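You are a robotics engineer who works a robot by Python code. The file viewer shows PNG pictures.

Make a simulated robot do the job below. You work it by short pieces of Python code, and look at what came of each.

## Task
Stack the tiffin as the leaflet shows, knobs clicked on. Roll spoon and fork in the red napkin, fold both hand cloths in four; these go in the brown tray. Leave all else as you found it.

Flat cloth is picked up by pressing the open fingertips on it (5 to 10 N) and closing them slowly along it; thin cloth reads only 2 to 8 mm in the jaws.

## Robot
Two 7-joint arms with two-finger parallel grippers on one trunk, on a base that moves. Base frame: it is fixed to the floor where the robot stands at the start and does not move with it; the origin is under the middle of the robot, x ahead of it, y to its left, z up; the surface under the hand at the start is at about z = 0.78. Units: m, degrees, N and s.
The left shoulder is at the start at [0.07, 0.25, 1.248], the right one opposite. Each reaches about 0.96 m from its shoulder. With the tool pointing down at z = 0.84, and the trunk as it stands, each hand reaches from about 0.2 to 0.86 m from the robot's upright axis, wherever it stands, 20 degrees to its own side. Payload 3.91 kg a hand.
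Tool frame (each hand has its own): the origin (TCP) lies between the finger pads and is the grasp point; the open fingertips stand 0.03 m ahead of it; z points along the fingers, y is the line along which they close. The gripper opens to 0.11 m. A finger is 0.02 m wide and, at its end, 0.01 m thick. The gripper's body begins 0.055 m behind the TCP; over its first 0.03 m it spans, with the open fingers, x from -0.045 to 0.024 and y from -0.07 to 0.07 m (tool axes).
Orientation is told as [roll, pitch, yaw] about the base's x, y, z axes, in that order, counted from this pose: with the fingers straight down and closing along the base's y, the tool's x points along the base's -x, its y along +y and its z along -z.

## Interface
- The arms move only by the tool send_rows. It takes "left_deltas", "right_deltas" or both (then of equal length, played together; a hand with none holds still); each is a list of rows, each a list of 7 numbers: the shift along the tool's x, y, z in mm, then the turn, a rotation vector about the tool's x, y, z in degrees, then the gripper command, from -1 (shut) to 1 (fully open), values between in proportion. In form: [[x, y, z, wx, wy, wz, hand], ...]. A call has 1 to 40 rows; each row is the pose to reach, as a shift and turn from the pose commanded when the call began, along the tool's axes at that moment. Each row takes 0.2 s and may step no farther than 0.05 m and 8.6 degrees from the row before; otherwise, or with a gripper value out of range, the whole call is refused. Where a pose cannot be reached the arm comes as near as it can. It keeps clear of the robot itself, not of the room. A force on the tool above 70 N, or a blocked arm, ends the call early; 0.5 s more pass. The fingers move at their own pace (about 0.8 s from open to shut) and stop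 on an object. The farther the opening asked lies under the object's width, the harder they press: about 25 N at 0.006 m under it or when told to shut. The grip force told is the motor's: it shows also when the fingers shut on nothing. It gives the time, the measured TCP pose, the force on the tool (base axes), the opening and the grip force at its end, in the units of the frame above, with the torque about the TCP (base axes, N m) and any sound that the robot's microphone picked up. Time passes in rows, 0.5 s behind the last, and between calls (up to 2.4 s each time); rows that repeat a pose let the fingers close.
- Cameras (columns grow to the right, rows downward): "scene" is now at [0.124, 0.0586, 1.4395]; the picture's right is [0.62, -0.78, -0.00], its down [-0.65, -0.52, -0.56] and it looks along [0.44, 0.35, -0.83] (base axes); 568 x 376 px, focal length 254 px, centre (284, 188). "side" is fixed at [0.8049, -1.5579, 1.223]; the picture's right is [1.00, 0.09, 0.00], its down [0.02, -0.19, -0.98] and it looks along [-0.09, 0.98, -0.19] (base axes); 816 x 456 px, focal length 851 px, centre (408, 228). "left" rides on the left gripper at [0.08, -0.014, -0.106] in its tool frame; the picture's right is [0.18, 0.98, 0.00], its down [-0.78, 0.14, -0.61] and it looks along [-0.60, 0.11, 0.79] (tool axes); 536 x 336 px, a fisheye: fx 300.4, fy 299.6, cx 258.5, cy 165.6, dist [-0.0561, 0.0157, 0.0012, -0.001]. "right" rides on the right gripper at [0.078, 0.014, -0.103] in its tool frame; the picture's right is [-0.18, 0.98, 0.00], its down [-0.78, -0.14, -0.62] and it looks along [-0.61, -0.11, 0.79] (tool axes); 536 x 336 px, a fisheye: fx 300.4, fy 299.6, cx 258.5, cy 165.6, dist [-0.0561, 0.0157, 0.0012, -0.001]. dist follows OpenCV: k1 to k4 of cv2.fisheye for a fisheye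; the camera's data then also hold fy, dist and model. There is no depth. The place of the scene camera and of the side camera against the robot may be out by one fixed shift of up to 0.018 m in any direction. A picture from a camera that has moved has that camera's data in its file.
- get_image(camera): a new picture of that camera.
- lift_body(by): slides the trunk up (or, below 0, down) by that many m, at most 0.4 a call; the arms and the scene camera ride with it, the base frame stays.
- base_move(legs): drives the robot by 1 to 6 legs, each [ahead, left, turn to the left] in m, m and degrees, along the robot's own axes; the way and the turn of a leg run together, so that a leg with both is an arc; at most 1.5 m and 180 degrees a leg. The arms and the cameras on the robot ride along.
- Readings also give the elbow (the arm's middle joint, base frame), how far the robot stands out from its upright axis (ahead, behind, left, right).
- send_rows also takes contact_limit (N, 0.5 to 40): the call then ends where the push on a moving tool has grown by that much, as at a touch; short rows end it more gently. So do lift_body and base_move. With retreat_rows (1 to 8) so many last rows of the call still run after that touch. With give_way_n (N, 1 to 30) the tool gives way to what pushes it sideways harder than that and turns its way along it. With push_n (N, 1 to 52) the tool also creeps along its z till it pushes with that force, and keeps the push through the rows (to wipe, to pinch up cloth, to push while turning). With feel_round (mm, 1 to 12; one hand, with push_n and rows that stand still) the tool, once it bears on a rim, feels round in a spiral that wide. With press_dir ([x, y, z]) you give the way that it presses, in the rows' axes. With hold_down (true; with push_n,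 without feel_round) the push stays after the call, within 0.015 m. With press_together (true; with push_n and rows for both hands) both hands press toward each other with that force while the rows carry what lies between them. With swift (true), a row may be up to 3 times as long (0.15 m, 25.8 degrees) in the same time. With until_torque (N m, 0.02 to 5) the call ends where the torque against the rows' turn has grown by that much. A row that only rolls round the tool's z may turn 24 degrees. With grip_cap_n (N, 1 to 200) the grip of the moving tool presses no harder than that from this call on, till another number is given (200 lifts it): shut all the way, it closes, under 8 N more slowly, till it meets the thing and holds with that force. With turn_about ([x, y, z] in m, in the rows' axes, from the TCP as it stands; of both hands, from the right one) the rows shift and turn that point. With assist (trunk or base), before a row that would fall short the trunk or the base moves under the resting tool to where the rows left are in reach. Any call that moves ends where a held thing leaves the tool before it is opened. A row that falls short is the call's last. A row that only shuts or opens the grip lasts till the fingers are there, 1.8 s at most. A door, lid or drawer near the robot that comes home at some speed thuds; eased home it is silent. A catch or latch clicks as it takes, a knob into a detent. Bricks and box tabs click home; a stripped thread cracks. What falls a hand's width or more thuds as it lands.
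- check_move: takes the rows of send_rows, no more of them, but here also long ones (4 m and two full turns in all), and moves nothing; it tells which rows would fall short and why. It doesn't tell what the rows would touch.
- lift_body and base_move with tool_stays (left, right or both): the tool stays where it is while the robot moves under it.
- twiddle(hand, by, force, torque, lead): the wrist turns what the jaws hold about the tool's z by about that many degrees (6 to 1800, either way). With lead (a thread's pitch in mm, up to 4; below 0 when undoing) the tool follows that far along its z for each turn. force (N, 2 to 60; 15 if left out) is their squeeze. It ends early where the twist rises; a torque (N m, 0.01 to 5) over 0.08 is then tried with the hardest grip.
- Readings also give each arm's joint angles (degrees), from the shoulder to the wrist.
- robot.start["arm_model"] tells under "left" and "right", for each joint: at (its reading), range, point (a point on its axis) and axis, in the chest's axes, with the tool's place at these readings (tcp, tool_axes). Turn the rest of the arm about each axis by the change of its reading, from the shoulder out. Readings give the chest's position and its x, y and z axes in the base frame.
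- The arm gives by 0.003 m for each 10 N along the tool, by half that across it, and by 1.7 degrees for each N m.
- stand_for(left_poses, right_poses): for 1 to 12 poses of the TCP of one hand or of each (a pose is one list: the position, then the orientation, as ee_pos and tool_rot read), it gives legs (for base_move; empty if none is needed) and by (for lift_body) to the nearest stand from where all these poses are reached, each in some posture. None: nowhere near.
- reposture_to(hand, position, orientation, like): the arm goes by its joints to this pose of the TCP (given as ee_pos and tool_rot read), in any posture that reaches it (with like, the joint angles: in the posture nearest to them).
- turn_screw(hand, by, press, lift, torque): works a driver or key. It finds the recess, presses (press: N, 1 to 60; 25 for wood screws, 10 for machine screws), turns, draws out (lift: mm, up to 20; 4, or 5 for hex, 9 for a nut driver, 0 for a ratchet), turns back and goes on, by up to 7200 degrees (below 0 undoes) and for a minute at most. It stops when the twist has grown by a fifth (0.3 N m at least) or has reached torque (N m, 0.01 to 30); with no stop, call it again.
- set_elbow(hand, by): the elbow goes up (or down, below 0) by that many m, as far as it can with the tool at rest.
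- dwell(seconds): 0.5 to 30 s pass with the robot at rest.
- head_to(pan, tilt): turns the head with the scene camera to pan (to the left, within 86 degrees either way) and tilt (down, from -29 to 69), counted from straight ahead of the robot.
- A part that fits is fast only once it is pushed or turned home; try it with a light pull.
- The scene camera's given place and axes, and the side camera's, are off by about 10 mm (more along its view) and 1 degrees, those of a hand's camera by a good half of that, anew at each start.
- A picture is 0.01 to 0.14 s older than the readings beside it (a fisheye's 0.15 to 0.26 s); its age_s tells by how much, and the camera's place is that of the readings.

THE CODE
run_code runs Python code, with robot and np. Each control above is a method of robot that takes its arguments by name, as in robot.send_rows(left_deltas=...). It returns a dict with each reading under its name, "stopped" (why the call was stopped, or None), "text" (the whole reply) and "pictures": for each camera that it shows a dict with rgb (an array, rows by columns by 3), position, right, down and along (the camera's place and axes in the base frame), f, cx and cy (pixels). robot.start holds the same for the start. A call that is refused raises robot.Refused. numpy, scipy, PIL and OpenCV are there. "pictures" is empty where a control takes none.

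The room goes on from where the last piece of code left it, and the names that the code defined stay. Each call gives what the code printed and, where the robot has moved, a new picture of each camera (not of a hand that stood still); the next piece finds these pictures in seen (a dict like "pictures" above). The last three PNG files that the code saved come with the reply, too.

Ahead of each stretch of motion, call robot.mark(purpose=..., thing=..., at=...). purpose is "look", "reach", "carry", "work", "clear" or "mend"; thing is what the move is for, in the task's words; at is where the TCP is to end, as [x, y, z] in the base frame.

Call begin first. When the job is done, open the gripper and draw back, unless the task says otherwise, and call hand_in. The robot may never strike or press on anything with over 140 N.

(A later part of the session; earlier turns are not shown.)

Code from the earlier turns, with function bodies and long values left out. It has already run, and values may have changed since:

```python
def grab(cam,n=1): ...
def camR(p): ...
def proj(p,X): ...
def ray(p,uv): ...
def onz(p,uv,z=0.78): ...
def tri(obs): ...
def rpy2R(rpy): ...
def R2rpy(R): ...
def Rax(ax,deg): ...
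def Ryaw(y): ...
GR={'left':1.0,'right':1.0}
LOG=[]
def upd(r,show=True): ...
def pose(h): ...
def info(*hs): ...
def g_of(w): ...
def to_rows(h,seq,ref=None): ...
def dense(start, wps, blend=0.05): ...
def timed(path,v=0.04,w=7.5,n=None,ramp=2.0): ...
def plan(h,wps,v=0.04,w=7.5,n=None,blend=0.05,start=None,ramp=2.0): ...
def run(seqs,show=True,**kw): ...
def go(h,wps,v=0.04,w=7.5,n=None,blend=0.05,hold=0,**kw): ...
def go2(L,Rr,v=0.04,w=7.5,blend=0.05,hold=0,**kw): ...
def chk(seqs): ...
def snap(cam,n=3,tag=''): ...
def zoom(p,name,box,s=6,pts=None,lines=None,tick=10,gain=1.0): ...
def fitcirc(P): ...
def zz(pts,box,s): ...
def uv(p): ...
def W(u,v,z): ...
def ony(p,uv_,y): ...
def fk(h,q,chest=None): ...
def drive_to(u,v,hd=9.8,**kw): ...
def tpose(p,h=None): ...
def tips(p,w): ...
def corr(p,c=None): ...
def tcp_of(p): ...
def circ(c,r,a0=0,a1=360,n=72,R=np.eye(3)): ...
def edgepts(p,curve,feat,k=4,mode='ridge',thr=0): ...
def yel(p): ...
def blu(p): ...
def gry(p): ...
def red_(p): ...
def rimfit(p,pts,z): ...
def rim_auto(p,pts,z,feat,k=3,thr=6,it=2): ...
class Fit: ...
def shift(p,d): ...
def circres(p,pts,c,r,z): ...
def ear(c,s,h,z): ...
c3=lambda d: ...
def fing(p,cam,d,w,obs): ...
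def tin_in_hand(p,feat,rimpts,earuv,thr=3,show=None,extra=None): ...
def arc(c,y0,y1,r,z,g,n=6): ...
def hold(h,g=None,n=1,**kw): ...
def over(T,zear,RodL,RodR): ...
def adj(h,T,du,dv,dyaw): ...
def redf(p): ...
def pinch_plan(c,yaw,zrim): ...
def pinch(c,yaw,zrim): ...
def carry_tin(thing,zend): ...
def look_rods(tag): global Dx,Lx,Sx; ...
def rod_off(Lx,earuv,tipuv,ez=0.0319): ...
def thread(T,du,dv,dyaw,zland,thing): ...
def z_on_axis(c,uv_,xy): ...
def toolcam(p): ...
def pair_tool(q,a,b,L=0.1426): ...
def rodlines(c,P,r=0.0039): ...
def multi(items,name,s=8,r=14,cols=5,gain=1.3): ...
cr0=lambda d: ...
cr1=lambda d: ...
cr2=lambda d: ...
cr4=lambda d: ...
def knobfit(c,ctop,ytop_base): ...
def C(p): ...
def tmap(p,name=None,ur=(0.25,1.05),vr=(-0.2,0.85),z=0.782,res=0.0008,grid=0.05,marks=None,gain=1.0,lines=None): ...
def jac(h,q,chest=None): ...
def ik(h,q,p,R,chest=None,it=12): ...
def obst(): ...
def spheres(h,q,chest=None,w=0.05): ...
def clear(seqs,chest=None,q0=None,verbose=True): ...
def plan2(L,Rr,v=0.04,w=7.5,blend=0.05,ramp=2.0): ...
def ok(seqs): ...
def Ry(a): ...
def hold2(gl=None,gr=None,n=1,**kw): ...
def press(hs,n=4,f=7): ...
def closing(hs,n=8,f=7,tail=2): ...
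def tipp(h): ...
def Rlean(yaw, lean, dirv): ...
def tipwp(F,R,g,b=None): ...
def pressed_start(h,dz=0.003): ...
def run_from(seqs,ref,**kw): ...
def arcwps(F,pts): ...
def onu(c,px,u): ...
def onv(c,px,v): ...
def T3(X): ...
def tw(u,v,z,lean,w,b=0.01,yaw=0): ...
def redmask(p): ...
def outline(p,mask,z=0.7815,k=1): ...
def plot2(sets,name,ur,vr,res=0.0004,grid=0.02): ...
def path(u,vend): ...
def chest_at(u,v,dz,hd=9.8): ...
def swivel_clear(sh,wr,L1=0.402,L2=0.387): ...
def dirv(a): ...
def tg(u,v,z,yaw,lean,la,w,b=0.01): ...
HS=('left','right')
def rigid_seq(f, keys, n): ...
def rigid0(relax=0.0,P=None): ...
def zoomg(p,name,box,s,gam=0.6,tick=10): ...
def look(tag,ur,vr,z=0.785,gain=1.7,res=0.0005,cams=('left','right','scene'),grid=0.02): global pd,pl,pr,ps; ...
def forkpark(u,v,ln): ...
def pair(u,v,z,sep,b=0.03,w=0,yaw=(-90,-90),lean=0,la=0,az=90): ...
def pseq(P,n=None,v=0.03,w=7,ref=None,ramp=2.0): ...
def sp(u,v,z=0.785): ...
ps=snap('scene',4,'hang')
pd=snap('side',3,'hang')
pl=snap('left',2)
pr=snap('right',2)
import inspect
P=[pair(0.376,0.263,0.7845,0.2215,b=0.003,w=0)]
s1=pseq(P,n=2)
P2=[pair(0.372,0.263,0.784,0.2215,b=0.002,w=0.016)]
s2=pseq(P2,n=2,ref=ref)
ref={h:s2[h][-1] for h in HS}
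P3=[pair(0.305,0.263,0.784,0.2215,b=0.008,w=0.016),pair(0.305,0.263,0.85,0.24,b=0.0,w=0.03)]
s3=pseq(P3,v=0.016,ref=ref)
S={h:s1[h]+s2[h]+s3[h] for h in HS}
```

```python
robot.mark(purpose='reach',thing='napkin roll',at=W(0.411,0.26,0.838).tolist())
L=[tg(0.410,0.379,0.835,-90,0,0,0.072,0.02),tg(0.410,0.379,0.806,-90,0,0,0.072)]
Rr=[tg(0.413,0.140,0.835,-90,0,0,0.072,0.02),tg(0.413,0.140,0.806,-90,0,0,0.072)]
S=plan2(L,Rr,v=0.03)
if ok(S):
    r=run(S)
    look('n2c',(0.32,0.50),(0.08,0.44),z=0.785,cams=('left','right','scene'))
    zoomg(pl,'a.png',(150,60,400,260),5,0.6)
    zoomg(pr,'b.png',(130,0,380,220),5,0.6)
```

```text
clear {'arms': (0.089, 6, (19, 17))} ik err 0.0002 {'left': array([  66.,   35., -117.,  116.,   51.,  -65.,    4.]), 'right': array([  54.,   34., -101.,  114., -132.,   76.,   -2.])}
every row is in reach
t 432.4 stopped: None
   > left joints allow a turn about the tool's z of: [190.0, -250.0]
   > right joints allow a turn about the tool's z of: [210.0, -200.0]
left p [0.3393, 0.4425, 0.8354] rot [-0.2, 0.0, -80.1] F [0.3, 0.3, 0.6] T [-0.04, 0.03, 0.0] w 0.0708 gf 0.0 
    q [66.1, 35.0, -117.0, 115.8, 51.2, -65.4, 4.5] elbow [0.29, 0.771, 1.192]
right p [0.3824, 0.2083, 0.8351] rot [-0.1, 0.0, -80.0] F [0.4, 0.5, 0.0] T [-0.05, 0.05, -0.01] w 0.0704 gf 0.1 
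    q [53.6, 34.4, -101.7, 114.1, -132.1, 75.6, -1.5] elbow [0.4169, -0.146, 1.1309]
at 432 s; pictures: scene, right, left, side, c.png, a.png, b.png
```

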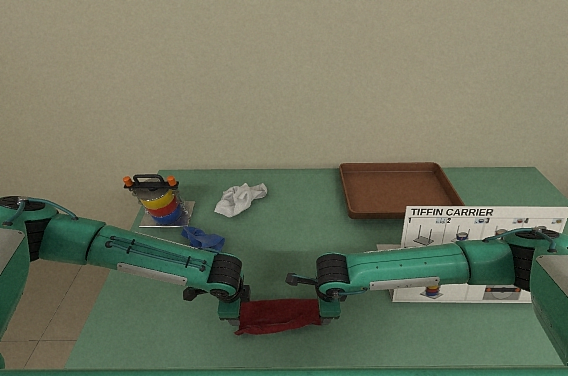

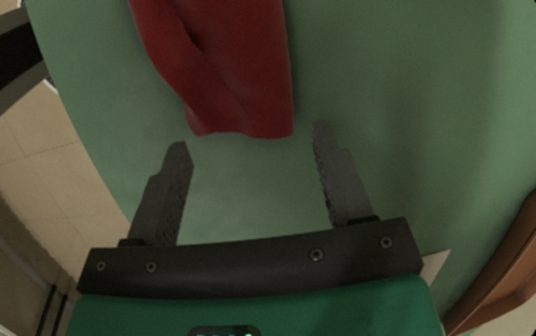

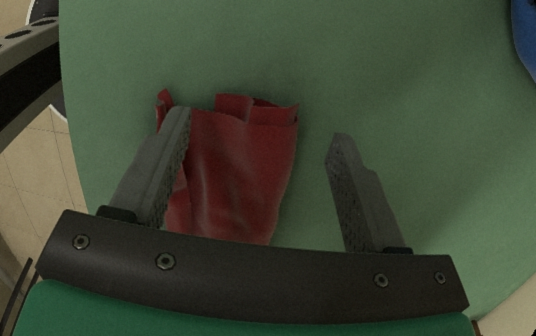

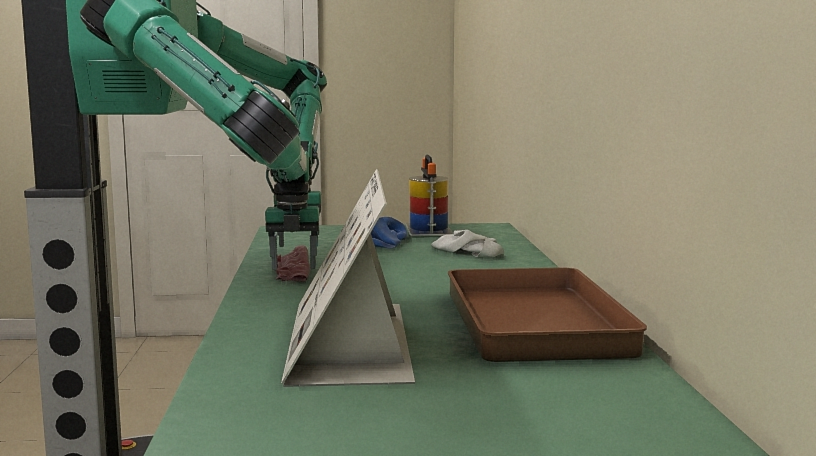

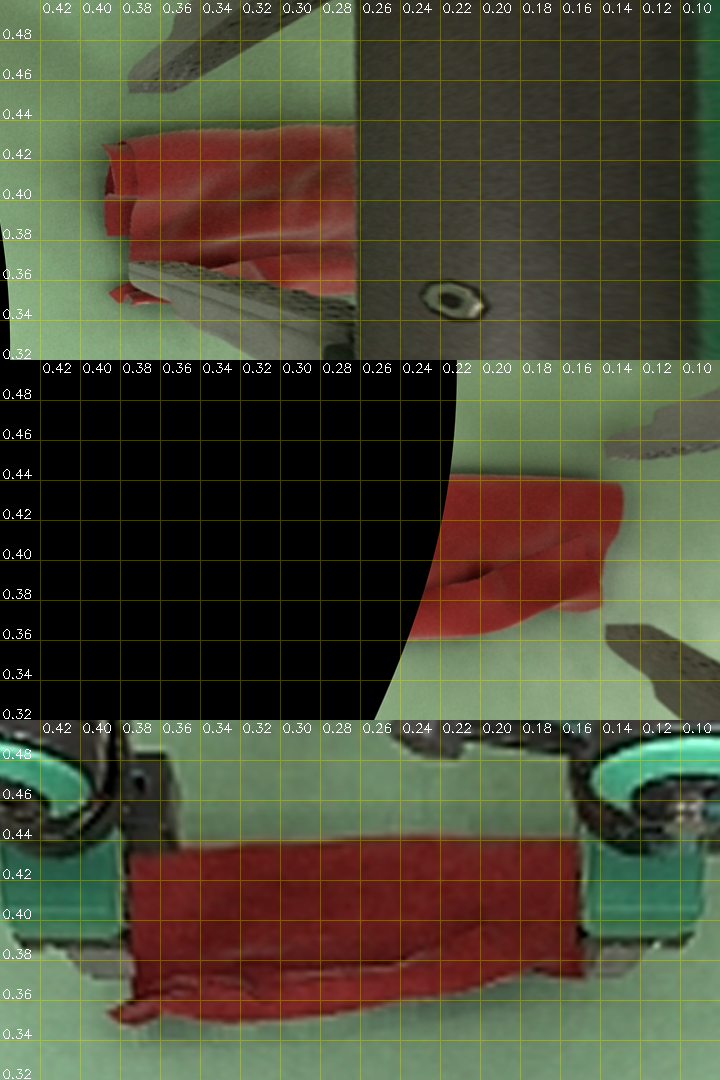

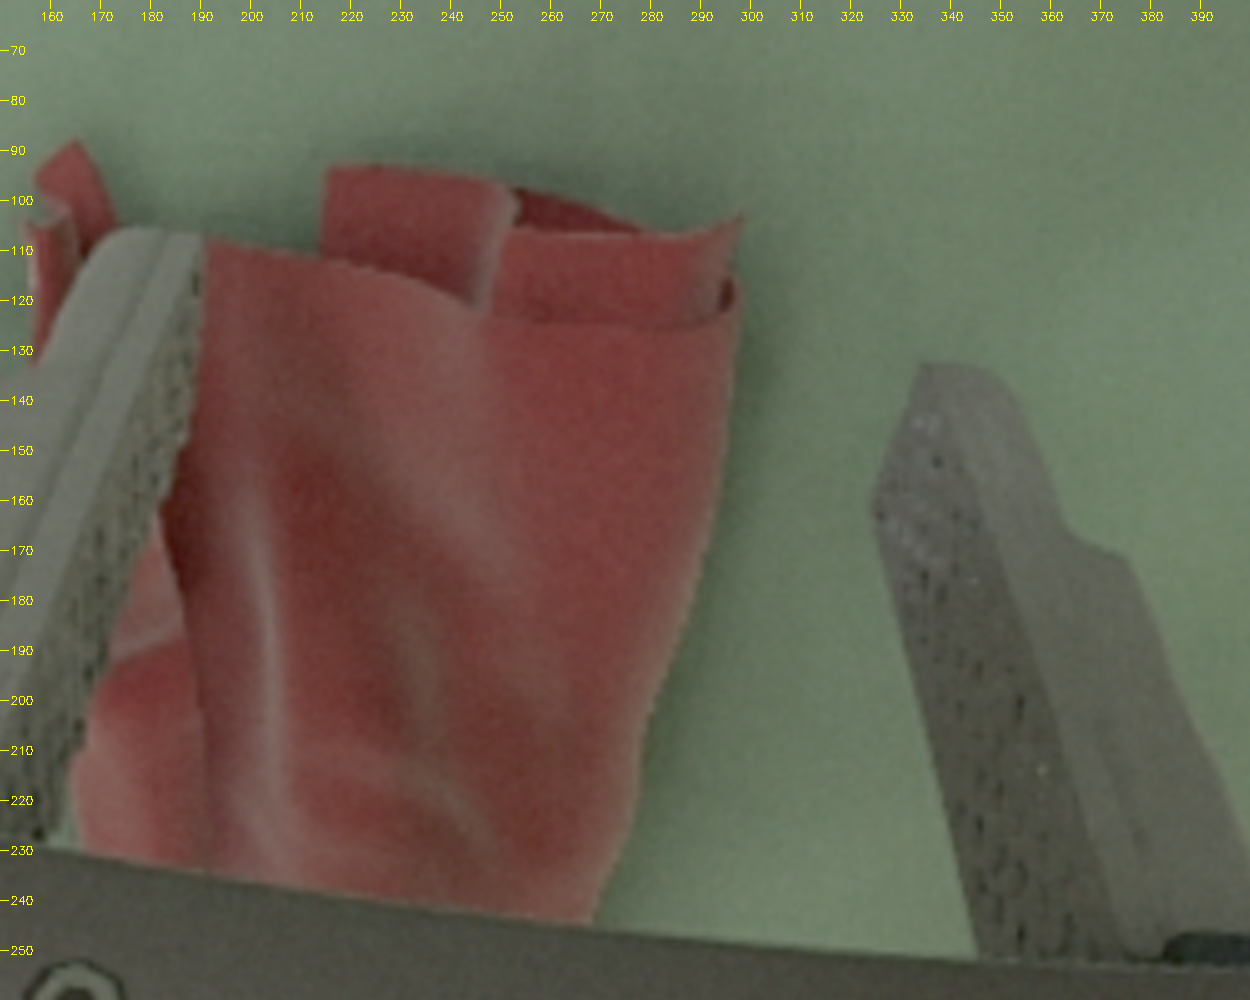

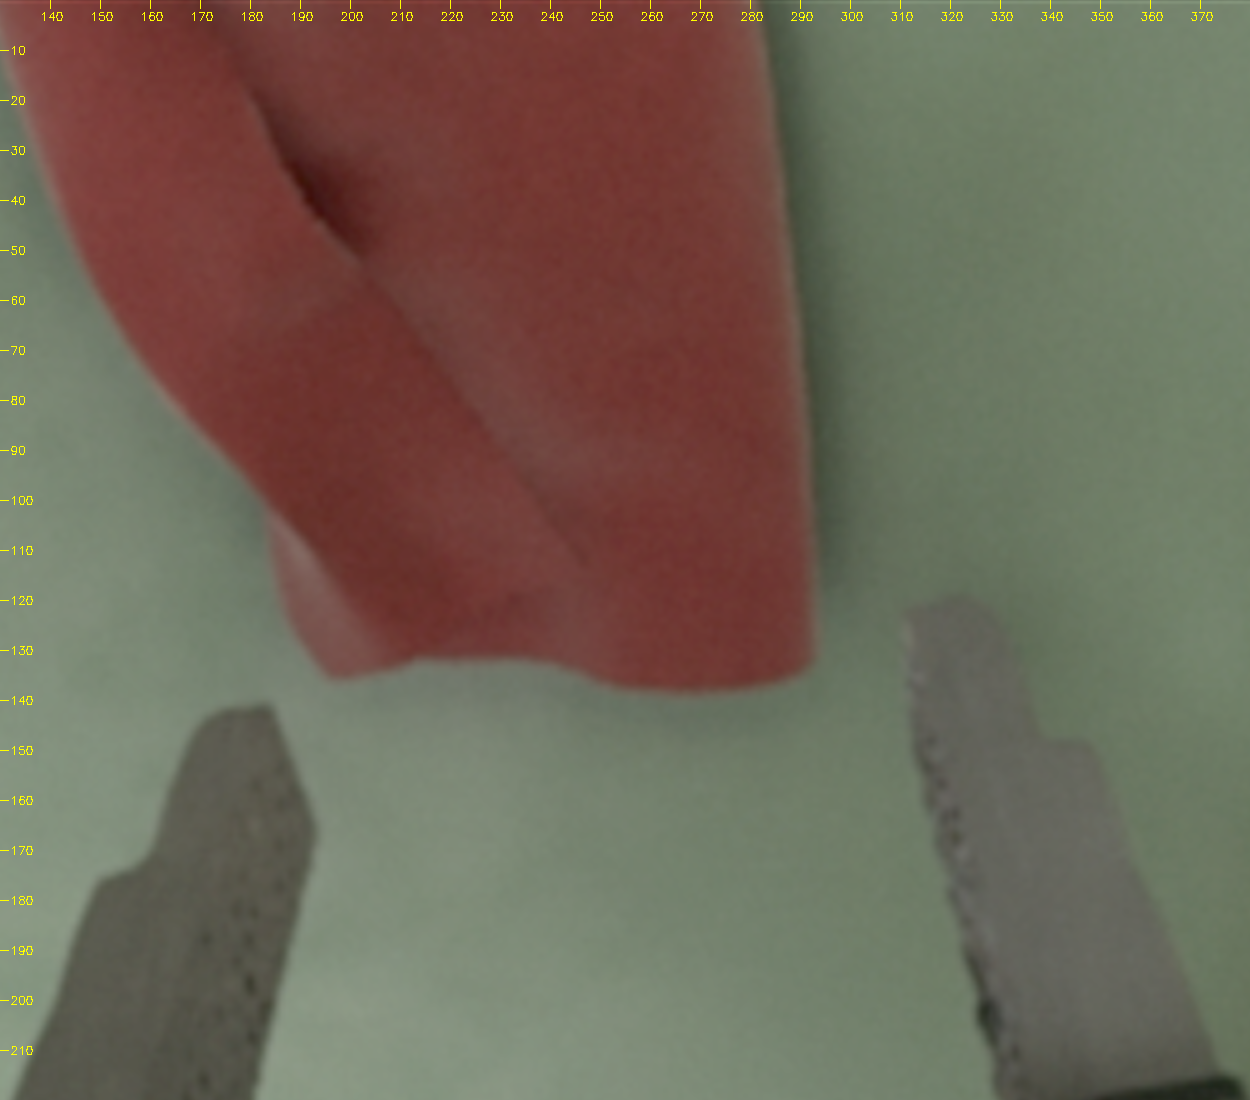

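```python
G=lambda tag,cam:[p for p in LOG if p['tag']==tag and p['cam']==cam][-1]
lb,lc,rb,rc=G('n2b','left'),G('n2c','left'),G('n2b','right'),G('n2c','right')
for nm,a,b,pa,pb in [('L near fold',lb,lc,(364.5,104),(215.5,93.5)),('L flap corner',lb,lc,(421,118),(298.5,103)),('L step',lb,lc,(396,117),(251,106)),('L outer far',lb,lc,(417,130),(293,124)),('L outer step',lb,lc,(393,128),(246,122)),('L tail tip',lb,lc,(328,96),(165.5,88)),('R near',rb,rc,(342,91.5),(196,135.5)),('R far',rb,rc,(414,95),(292,133))]:
    X=tri([(a,pa),(b,pb)]); print(nm,X if not isinstance(X,tuple) else (T3(X[0]),X[1:]))
print([ (p['tag'],p['cam']) for p in LOG[-48:]])
```

```text
L near fold (array([0.3834, 0.3874, 0.794 ]), ([array([ 0.1, -1.8]), array([-0.1,  2.4])],))
L flap corner (array([0.4255, 0.3956, 0.8092]), ([array([ 0.3, -3.1]), array([-0.4,  4.7])],))
L step (array([0.4026, 0.3911, 0.8111]), ([array([ 0.2, -2.5]), array([-0.2,  3.6])],))
L outer far (array([0.425 , 0.3855, 0.8119]), ([array([ 0.1, -2.3]), array([-0.2,  3.4])],))
L outer step (array([0.4015, 0.3838, 0.8149]), ([array([ 0.1, -2.6]), array([-0.1,  3.8])],))
L tail tip (array([0.3546, 0.3862, 0.7921]), ([array([ 0.1, -1.7]), array([-0.1,  2.1])],))
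R near (array([0.3678, 0.1215, 0.7734]), ([array([-0.5, -1.6]), array([0.6, 1.9])],))
R far (array([0.4301, 0.1146, 0.7776]), ([array([-0.6, -1.9]), array([0.9, 2.4])],))
[('fork hover', 'left'), ('fork hover', 'right'), ('fork hover', 'scene'), ('fork hover', 'side'), ('fork down2', 'left'), ('fork down2', 'right'), ('fork down2', 'scene'), ('fork down2', 'side'), ('fork down2', 'left'), ('fork down2', 'right'), ('fork down2', 'scene'), ('fork down2', 'side'), ('spoon over', 'left'), ('spoon over', 'right'), ('spoon over', 'scene'), ('spoon over', 'side'), ('near corners', 'left'), ('near corners', 'right'), ('near corners', 'scene'), ('near corners', 'side'), ('', 'left'), ('', 'right'), ('A over3', 'left'), ('A over3', 'right'), ('A over3', 'scene'), ('A over3', 'side'), ('A rel3', 'left'), ('A rel3', 'right'), ('A rel3', 'scene'), ('A rel3', 'side'), ('', 'left'), ('', 'right'), ('B over3', 'left'), ('B over3', 'right'), ('B over3', 'scene'), ('B over3', 'side'), ('n2a', 'left'), ('n2a', 'right'), ('n2a', 'scene'), ('n2a', 'side'), ('n2b', 'left'), ('n2b', 'right'), ('n2b', 'scene'), ('n2b', 'side'), ('n2c', 'left'), ('n2c', 'right'), ('n2c', 'scene'), ('n2c', 'side')]
at 432 s; pictures: none, as the robot has not moved
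```

```python
robot.mark(purpose='reach',thing='napkin roll',at=W(0.409,0.26,0.812).tolist())
L=[tg(0.407,0.380,0.7825,-90,0,0,0.066)]
Rr=[tg(0.409,0.139,0.7825,-90,0,0,0.076)]
S=plan2(L,Rr,v=0.012)
if ok(S):
    r=run(S)
    look('n2d',(0.32,0.50),(0.08,0.44),z=0.783,cams=('left','right','scene'))
    zoomg(pl,'a.png',(150,60,400,260),5,0.6)
    zoomg(pr,'b.png',(130,0,380,220),5,0.6)
```

```text
clear {('left', 'table'): (0.079, 3), ('right', 'table'): (0.079, 3), 'arms': (0.088, 0, (19, 17))} ik err 0.0001 {'left': array([  64.,   34., -118.,  113.,   49.,  -63.,    4.]), 'right': array([  52.,   34., -103.,  111., -134.,   74.,   -2.])}
every row is in reach
t 433.8 stopped: None
   > left joints allow a turn about the tool's z of: [190.0, -250.0]
   > right joints allow a turn about the tool's z of: [210.0, -200.0]
left p [0.3366, 0.444, 0.8123] rot [0.2, 0.0, -80.6] F [0.3, 0.3, 0.8] T [-0.04, 0.04, 0.0] w 0.0648 gf 0.1 
    q [64.5, 34.1, -118.6, 113.4, 48.9, -63.3, 4.7] elbow [0.2899, 0.765, 1.182]
right p [0.3795, 0.2068, 0.813] rot [-0.1, 0.0, -80.5] F [0.4, 0.3, -0.3] T [-0.01, 0.05, -0.01] w 0.0744 gf 0.0 
    q [51.7, 33.8, -102.4, 111.6, -133.8, 73.7, -1.6] elbow [0.4112, -0.1437, 1.1211]
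at 434 s; pictures: scene, right, left, side, c.png, a.png, b.png
```

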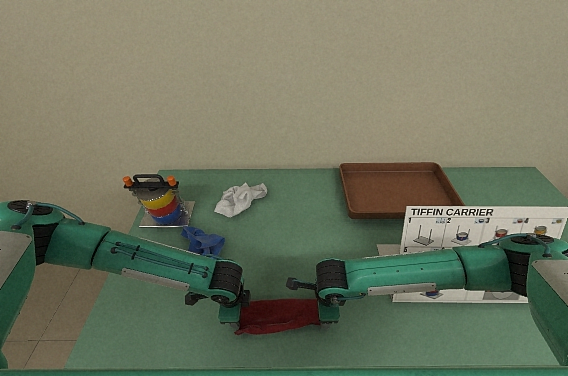

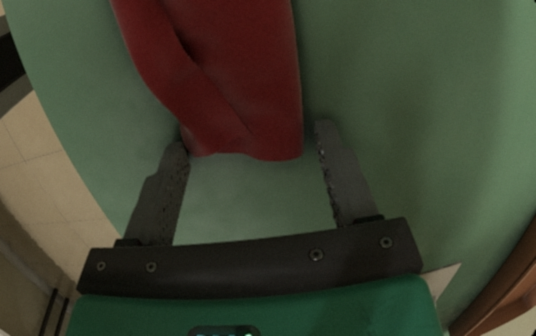

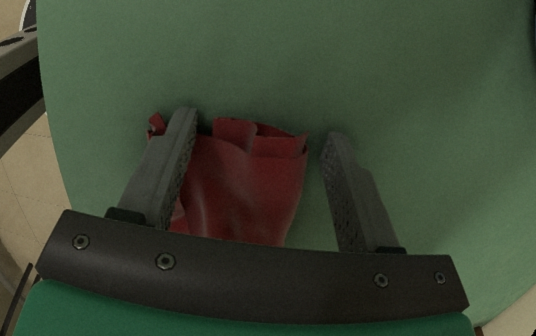

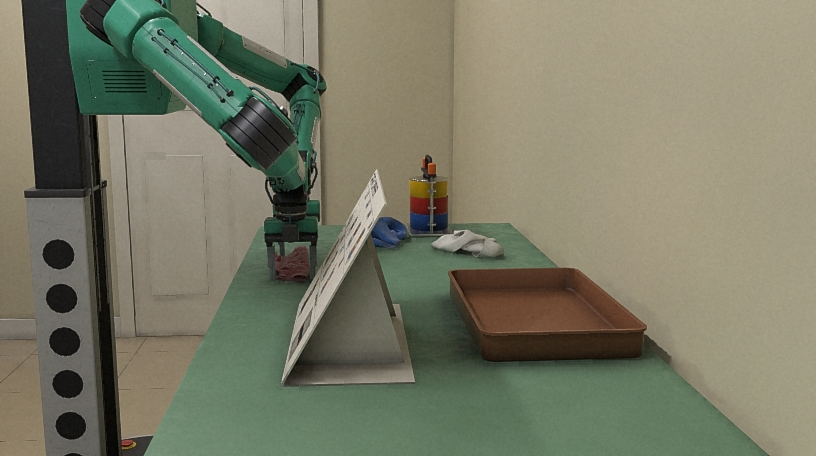

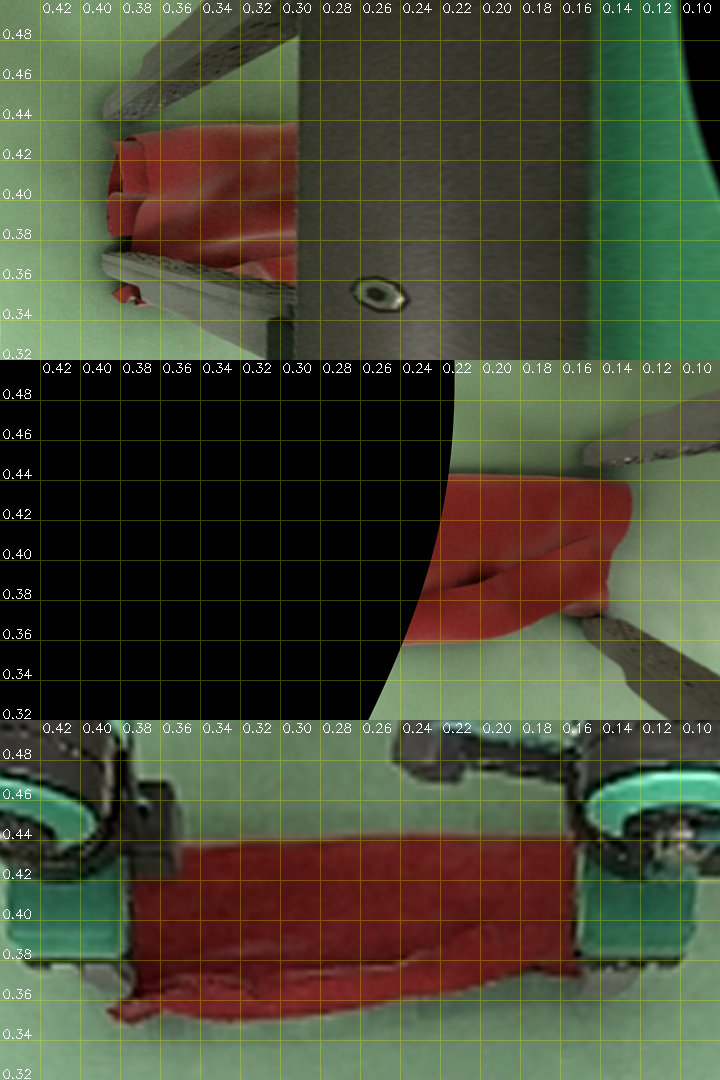

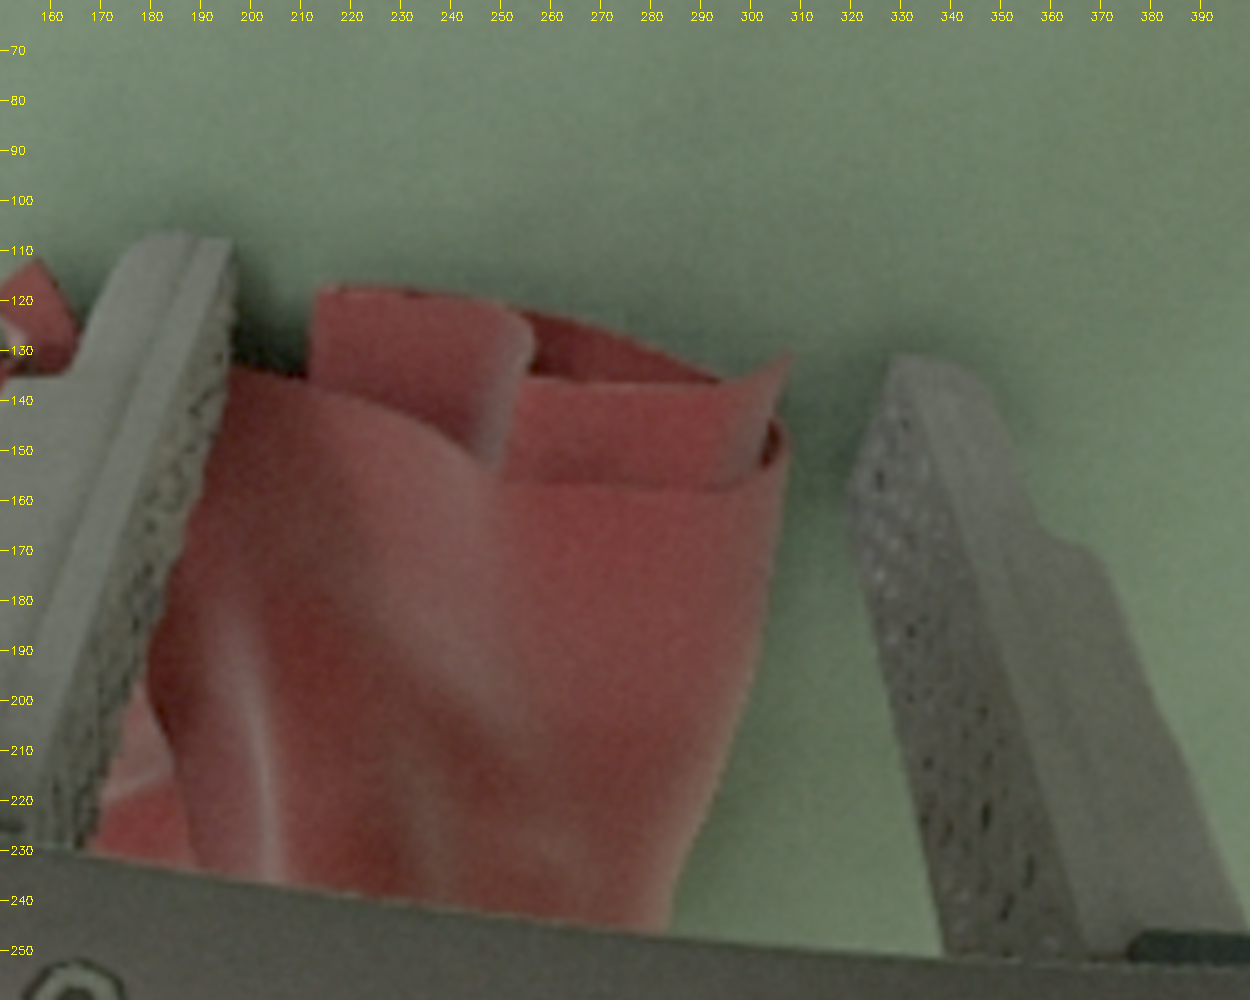

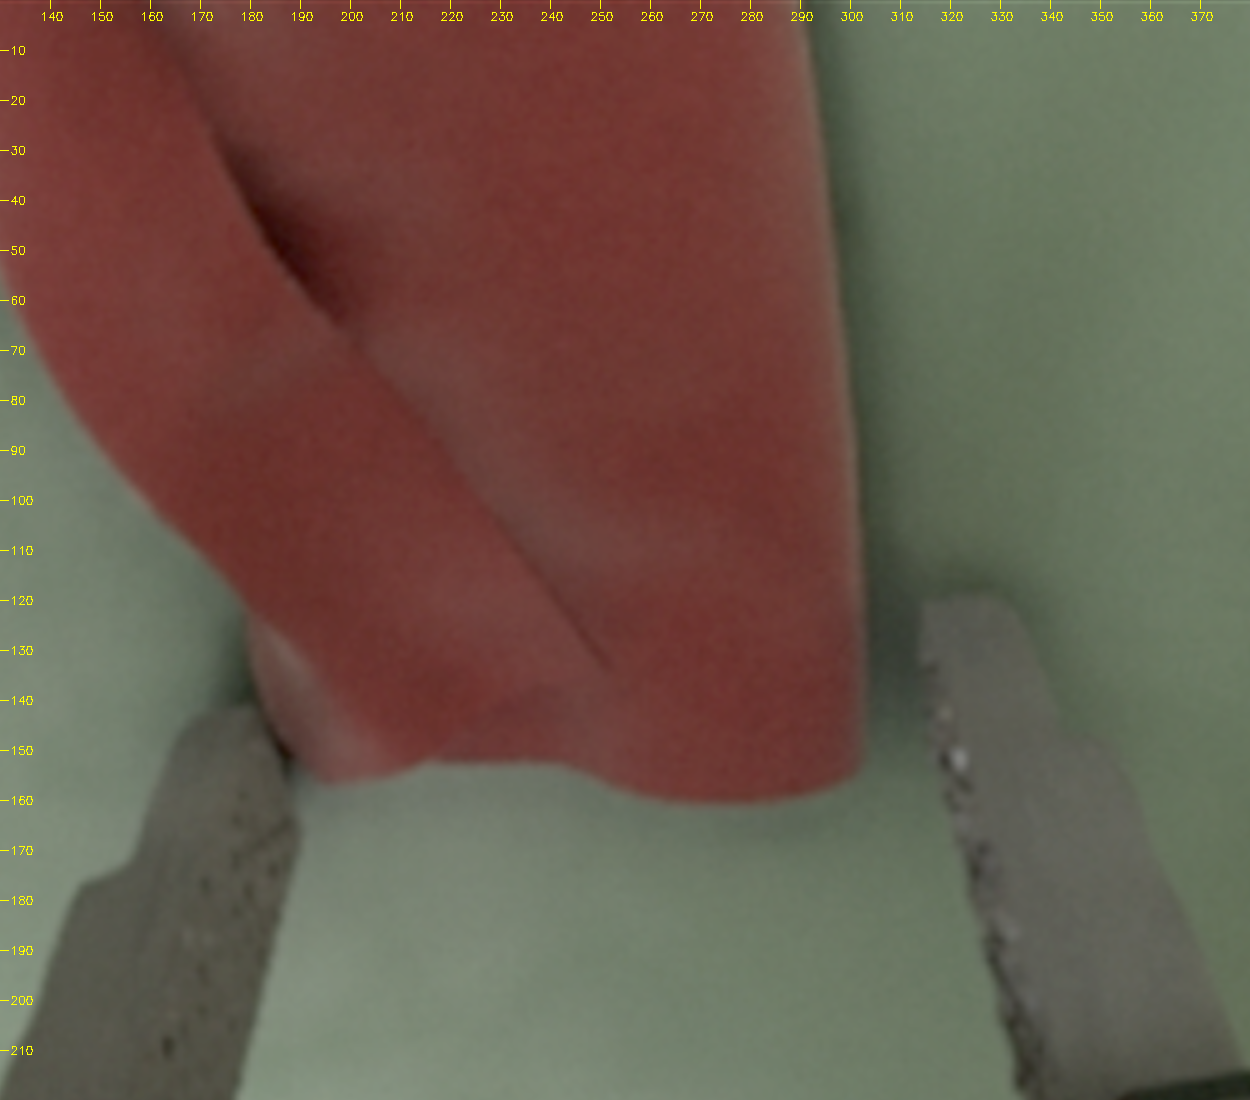

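```python
robot.mark(purpose='reach',thing='napkin roll',at=W(0.408,0.26,0.809).tolist())
n=7
a={h+'_deltas':[[0,0,0,0,0,0,float(x)] for x in [GR[h]]*2+list(np.linspace(GR[h],g_of(0.028),n+1)[1:])] for h in HS}
r=upd(robot.send_rows(**a,push_n=4,grip_cap_n=12))
for h in HS: GR[h]=g_of(0.028)
info()
look('n2e',(0.32,0.50),(0.08,0.44),z=0.783,cams=('left','right','scene'))
zoomg(pl,'a.png',(150,60,400,260),5,0.6)
zoomg(pr,'b.png',(130,0,380,220),5,0.6)
```

```text
t 438.9 stopped: None
   > left joints allow a turn about the tool's z of: [190.0, -250.0]
   > right joints allow a turn about the tool's z of: [210.0, -200.0]
left p [0.3364, 0.4434, 0.81] rot [0.0, 0.2, -80.7] F [-0.4, 0.8, 5.2] T [-0.06, 0.09, -0.01] w 0.026 gf 0.3 
    q [64.2, 33.9, -118.5, 112.9, 49.1, -63.4, 4.3] elbow [0.2901, 0.7641, 1.1802]
right p [0.3791, 0.2071, 0.809] rot [-0.1, 0.0, -80.6] F [0.7, 0.0, 4.1] T [-0.01, 0.12, 0.0] w 0.0268 gf 0.1 
    q [51.4, 33.7, -102.4, 111.1, -134.1, 73.5, -1.7] elbow [0.4099, -0.1431, 1.1191]
at 439 s; pictures: scene, right, left, side, c.png, a.png, b.png
```

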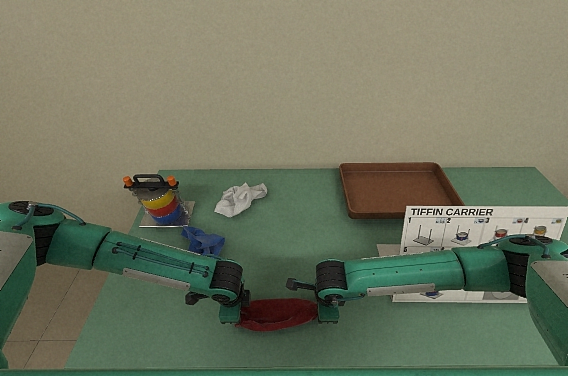

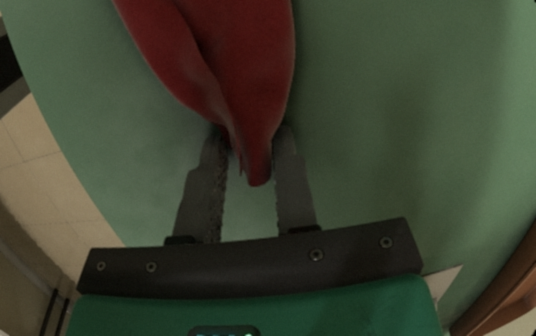

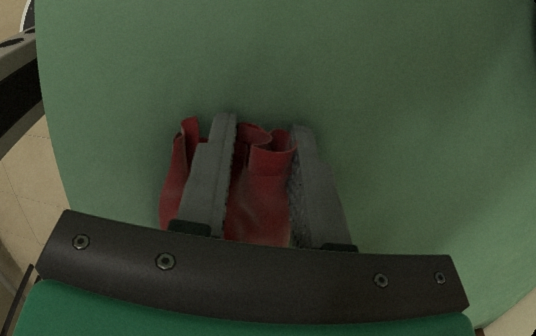

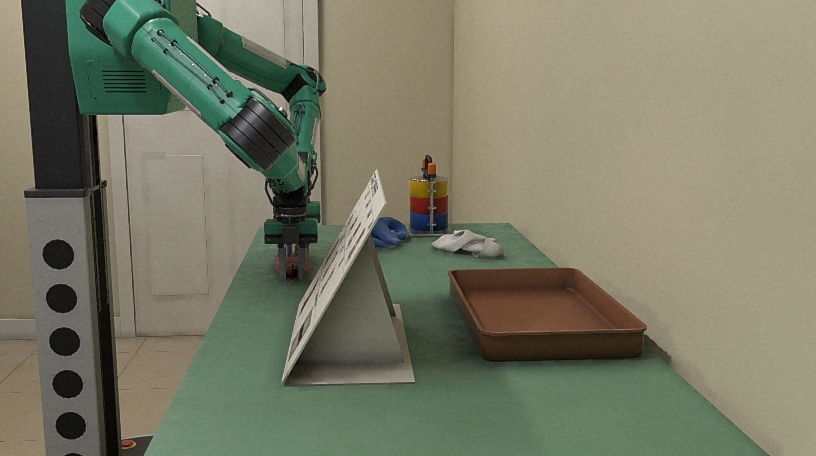

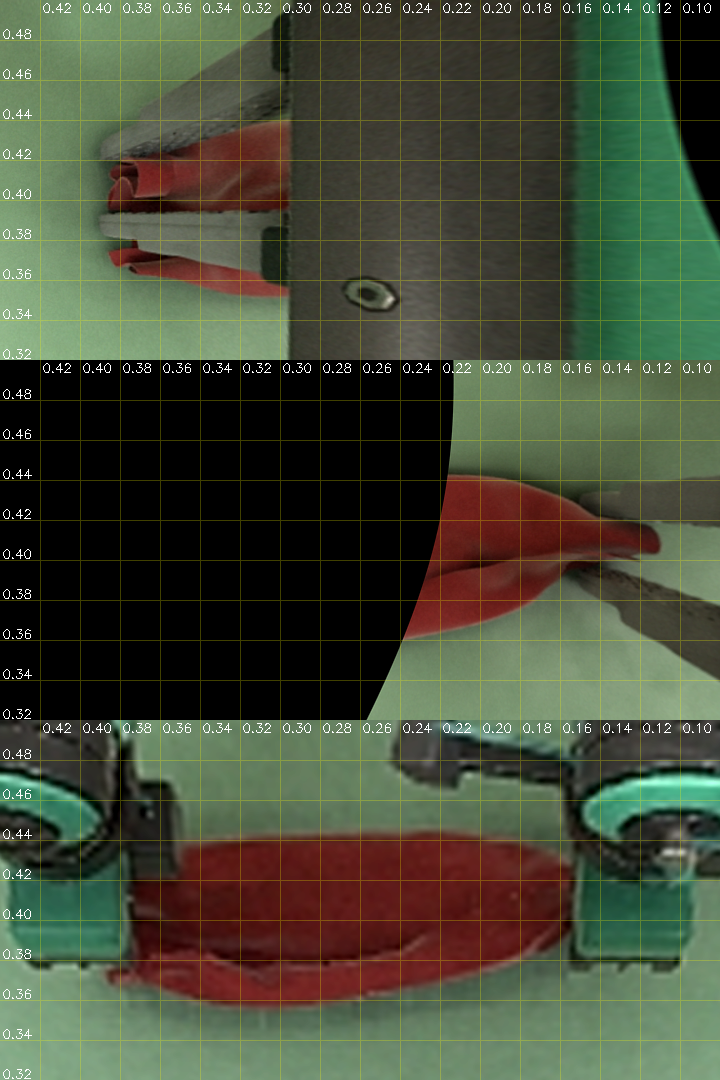

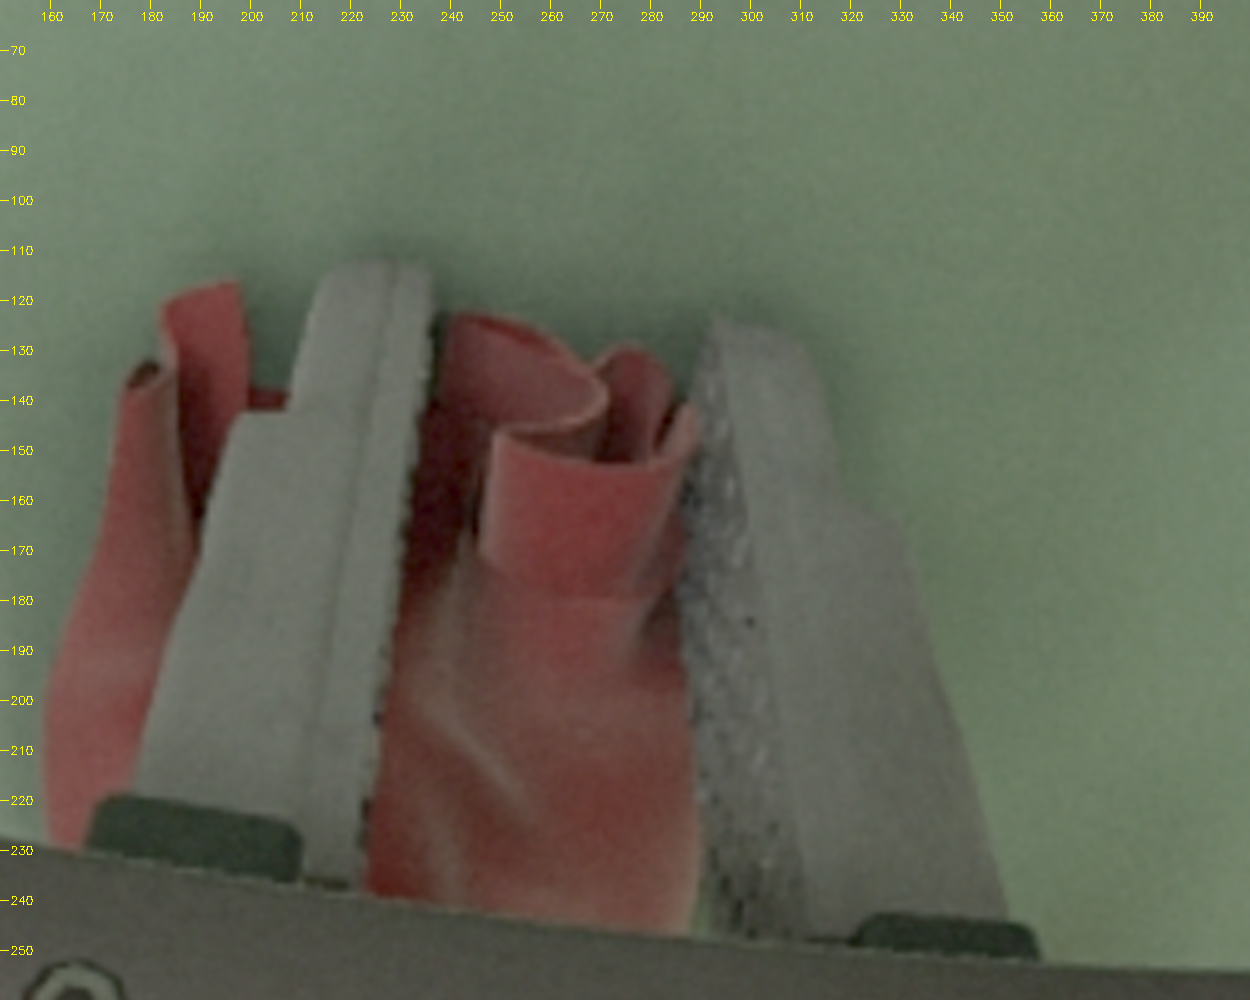

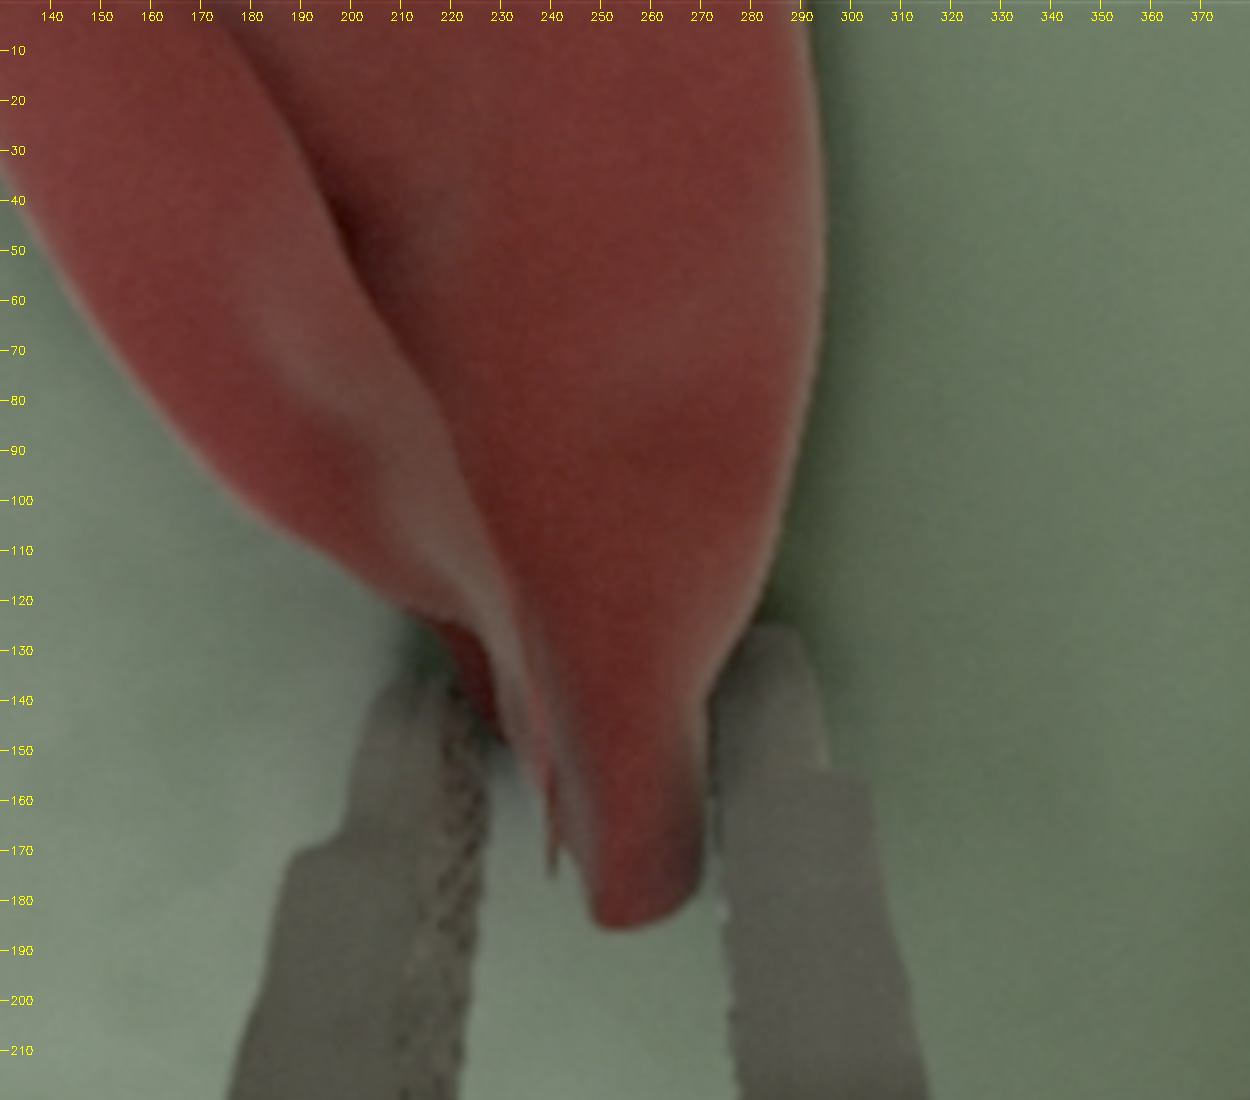

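```python
n=5
a={h+'_deltas':[[0,0,0,0,0,0,float(x)] for x in list(np.linspace(GR[h],-1,n+1)[1:])+[-1]*3] for h in HS}
r=upd(robot.send_rows(**a,push_n=4,grip_cap_n=15))
for h in HS: GR[h]=-1
info()
look('n2f',(0.32,0.50),(0.08,0.44),z=0.783,cams=('left','right','scene'))
zoomg(pl,'a.png',(150,60,400,260),5,0.6)
zoomg(pr,'b.png',(130,0,380,220),5,0.6)
```

```text
t 442.2 stopped: None
   > left joints allow a turn about the tool's z of: [190.0, -250.0]
   > right joints allow a turn about the tool's z of: [210.0, -200.0]
left p [0.3364, 0.4435, 0.8113] rot [0.1, 0.1, -80.5] F [0.6, -0.3, 3.1] T [-0.07, 0.04, -0.01] w 0.0032 gf 14.5 
    q [64.2, 34.1, -118.3, 113.1, 49.0, -63.5, 4.4] elbow [0.2891, 0.7651, 1.1799]
right p [0.3796, 0.2072, 0.8093] rot [-0.1, -0.1, -80.5] F [0.7, 0.0, 4.5] T [0.02, 0.06, -0.01] w 0.003 gf 15.3 
    q [51.4, 33.6, -102.3, 111.0, -134.0, 73.6, -1.8] elbow [0.4101, -0.1419, 1.119]
at 442 s; pictures: scene, right, left, side, c.png, a.png, b.png
```

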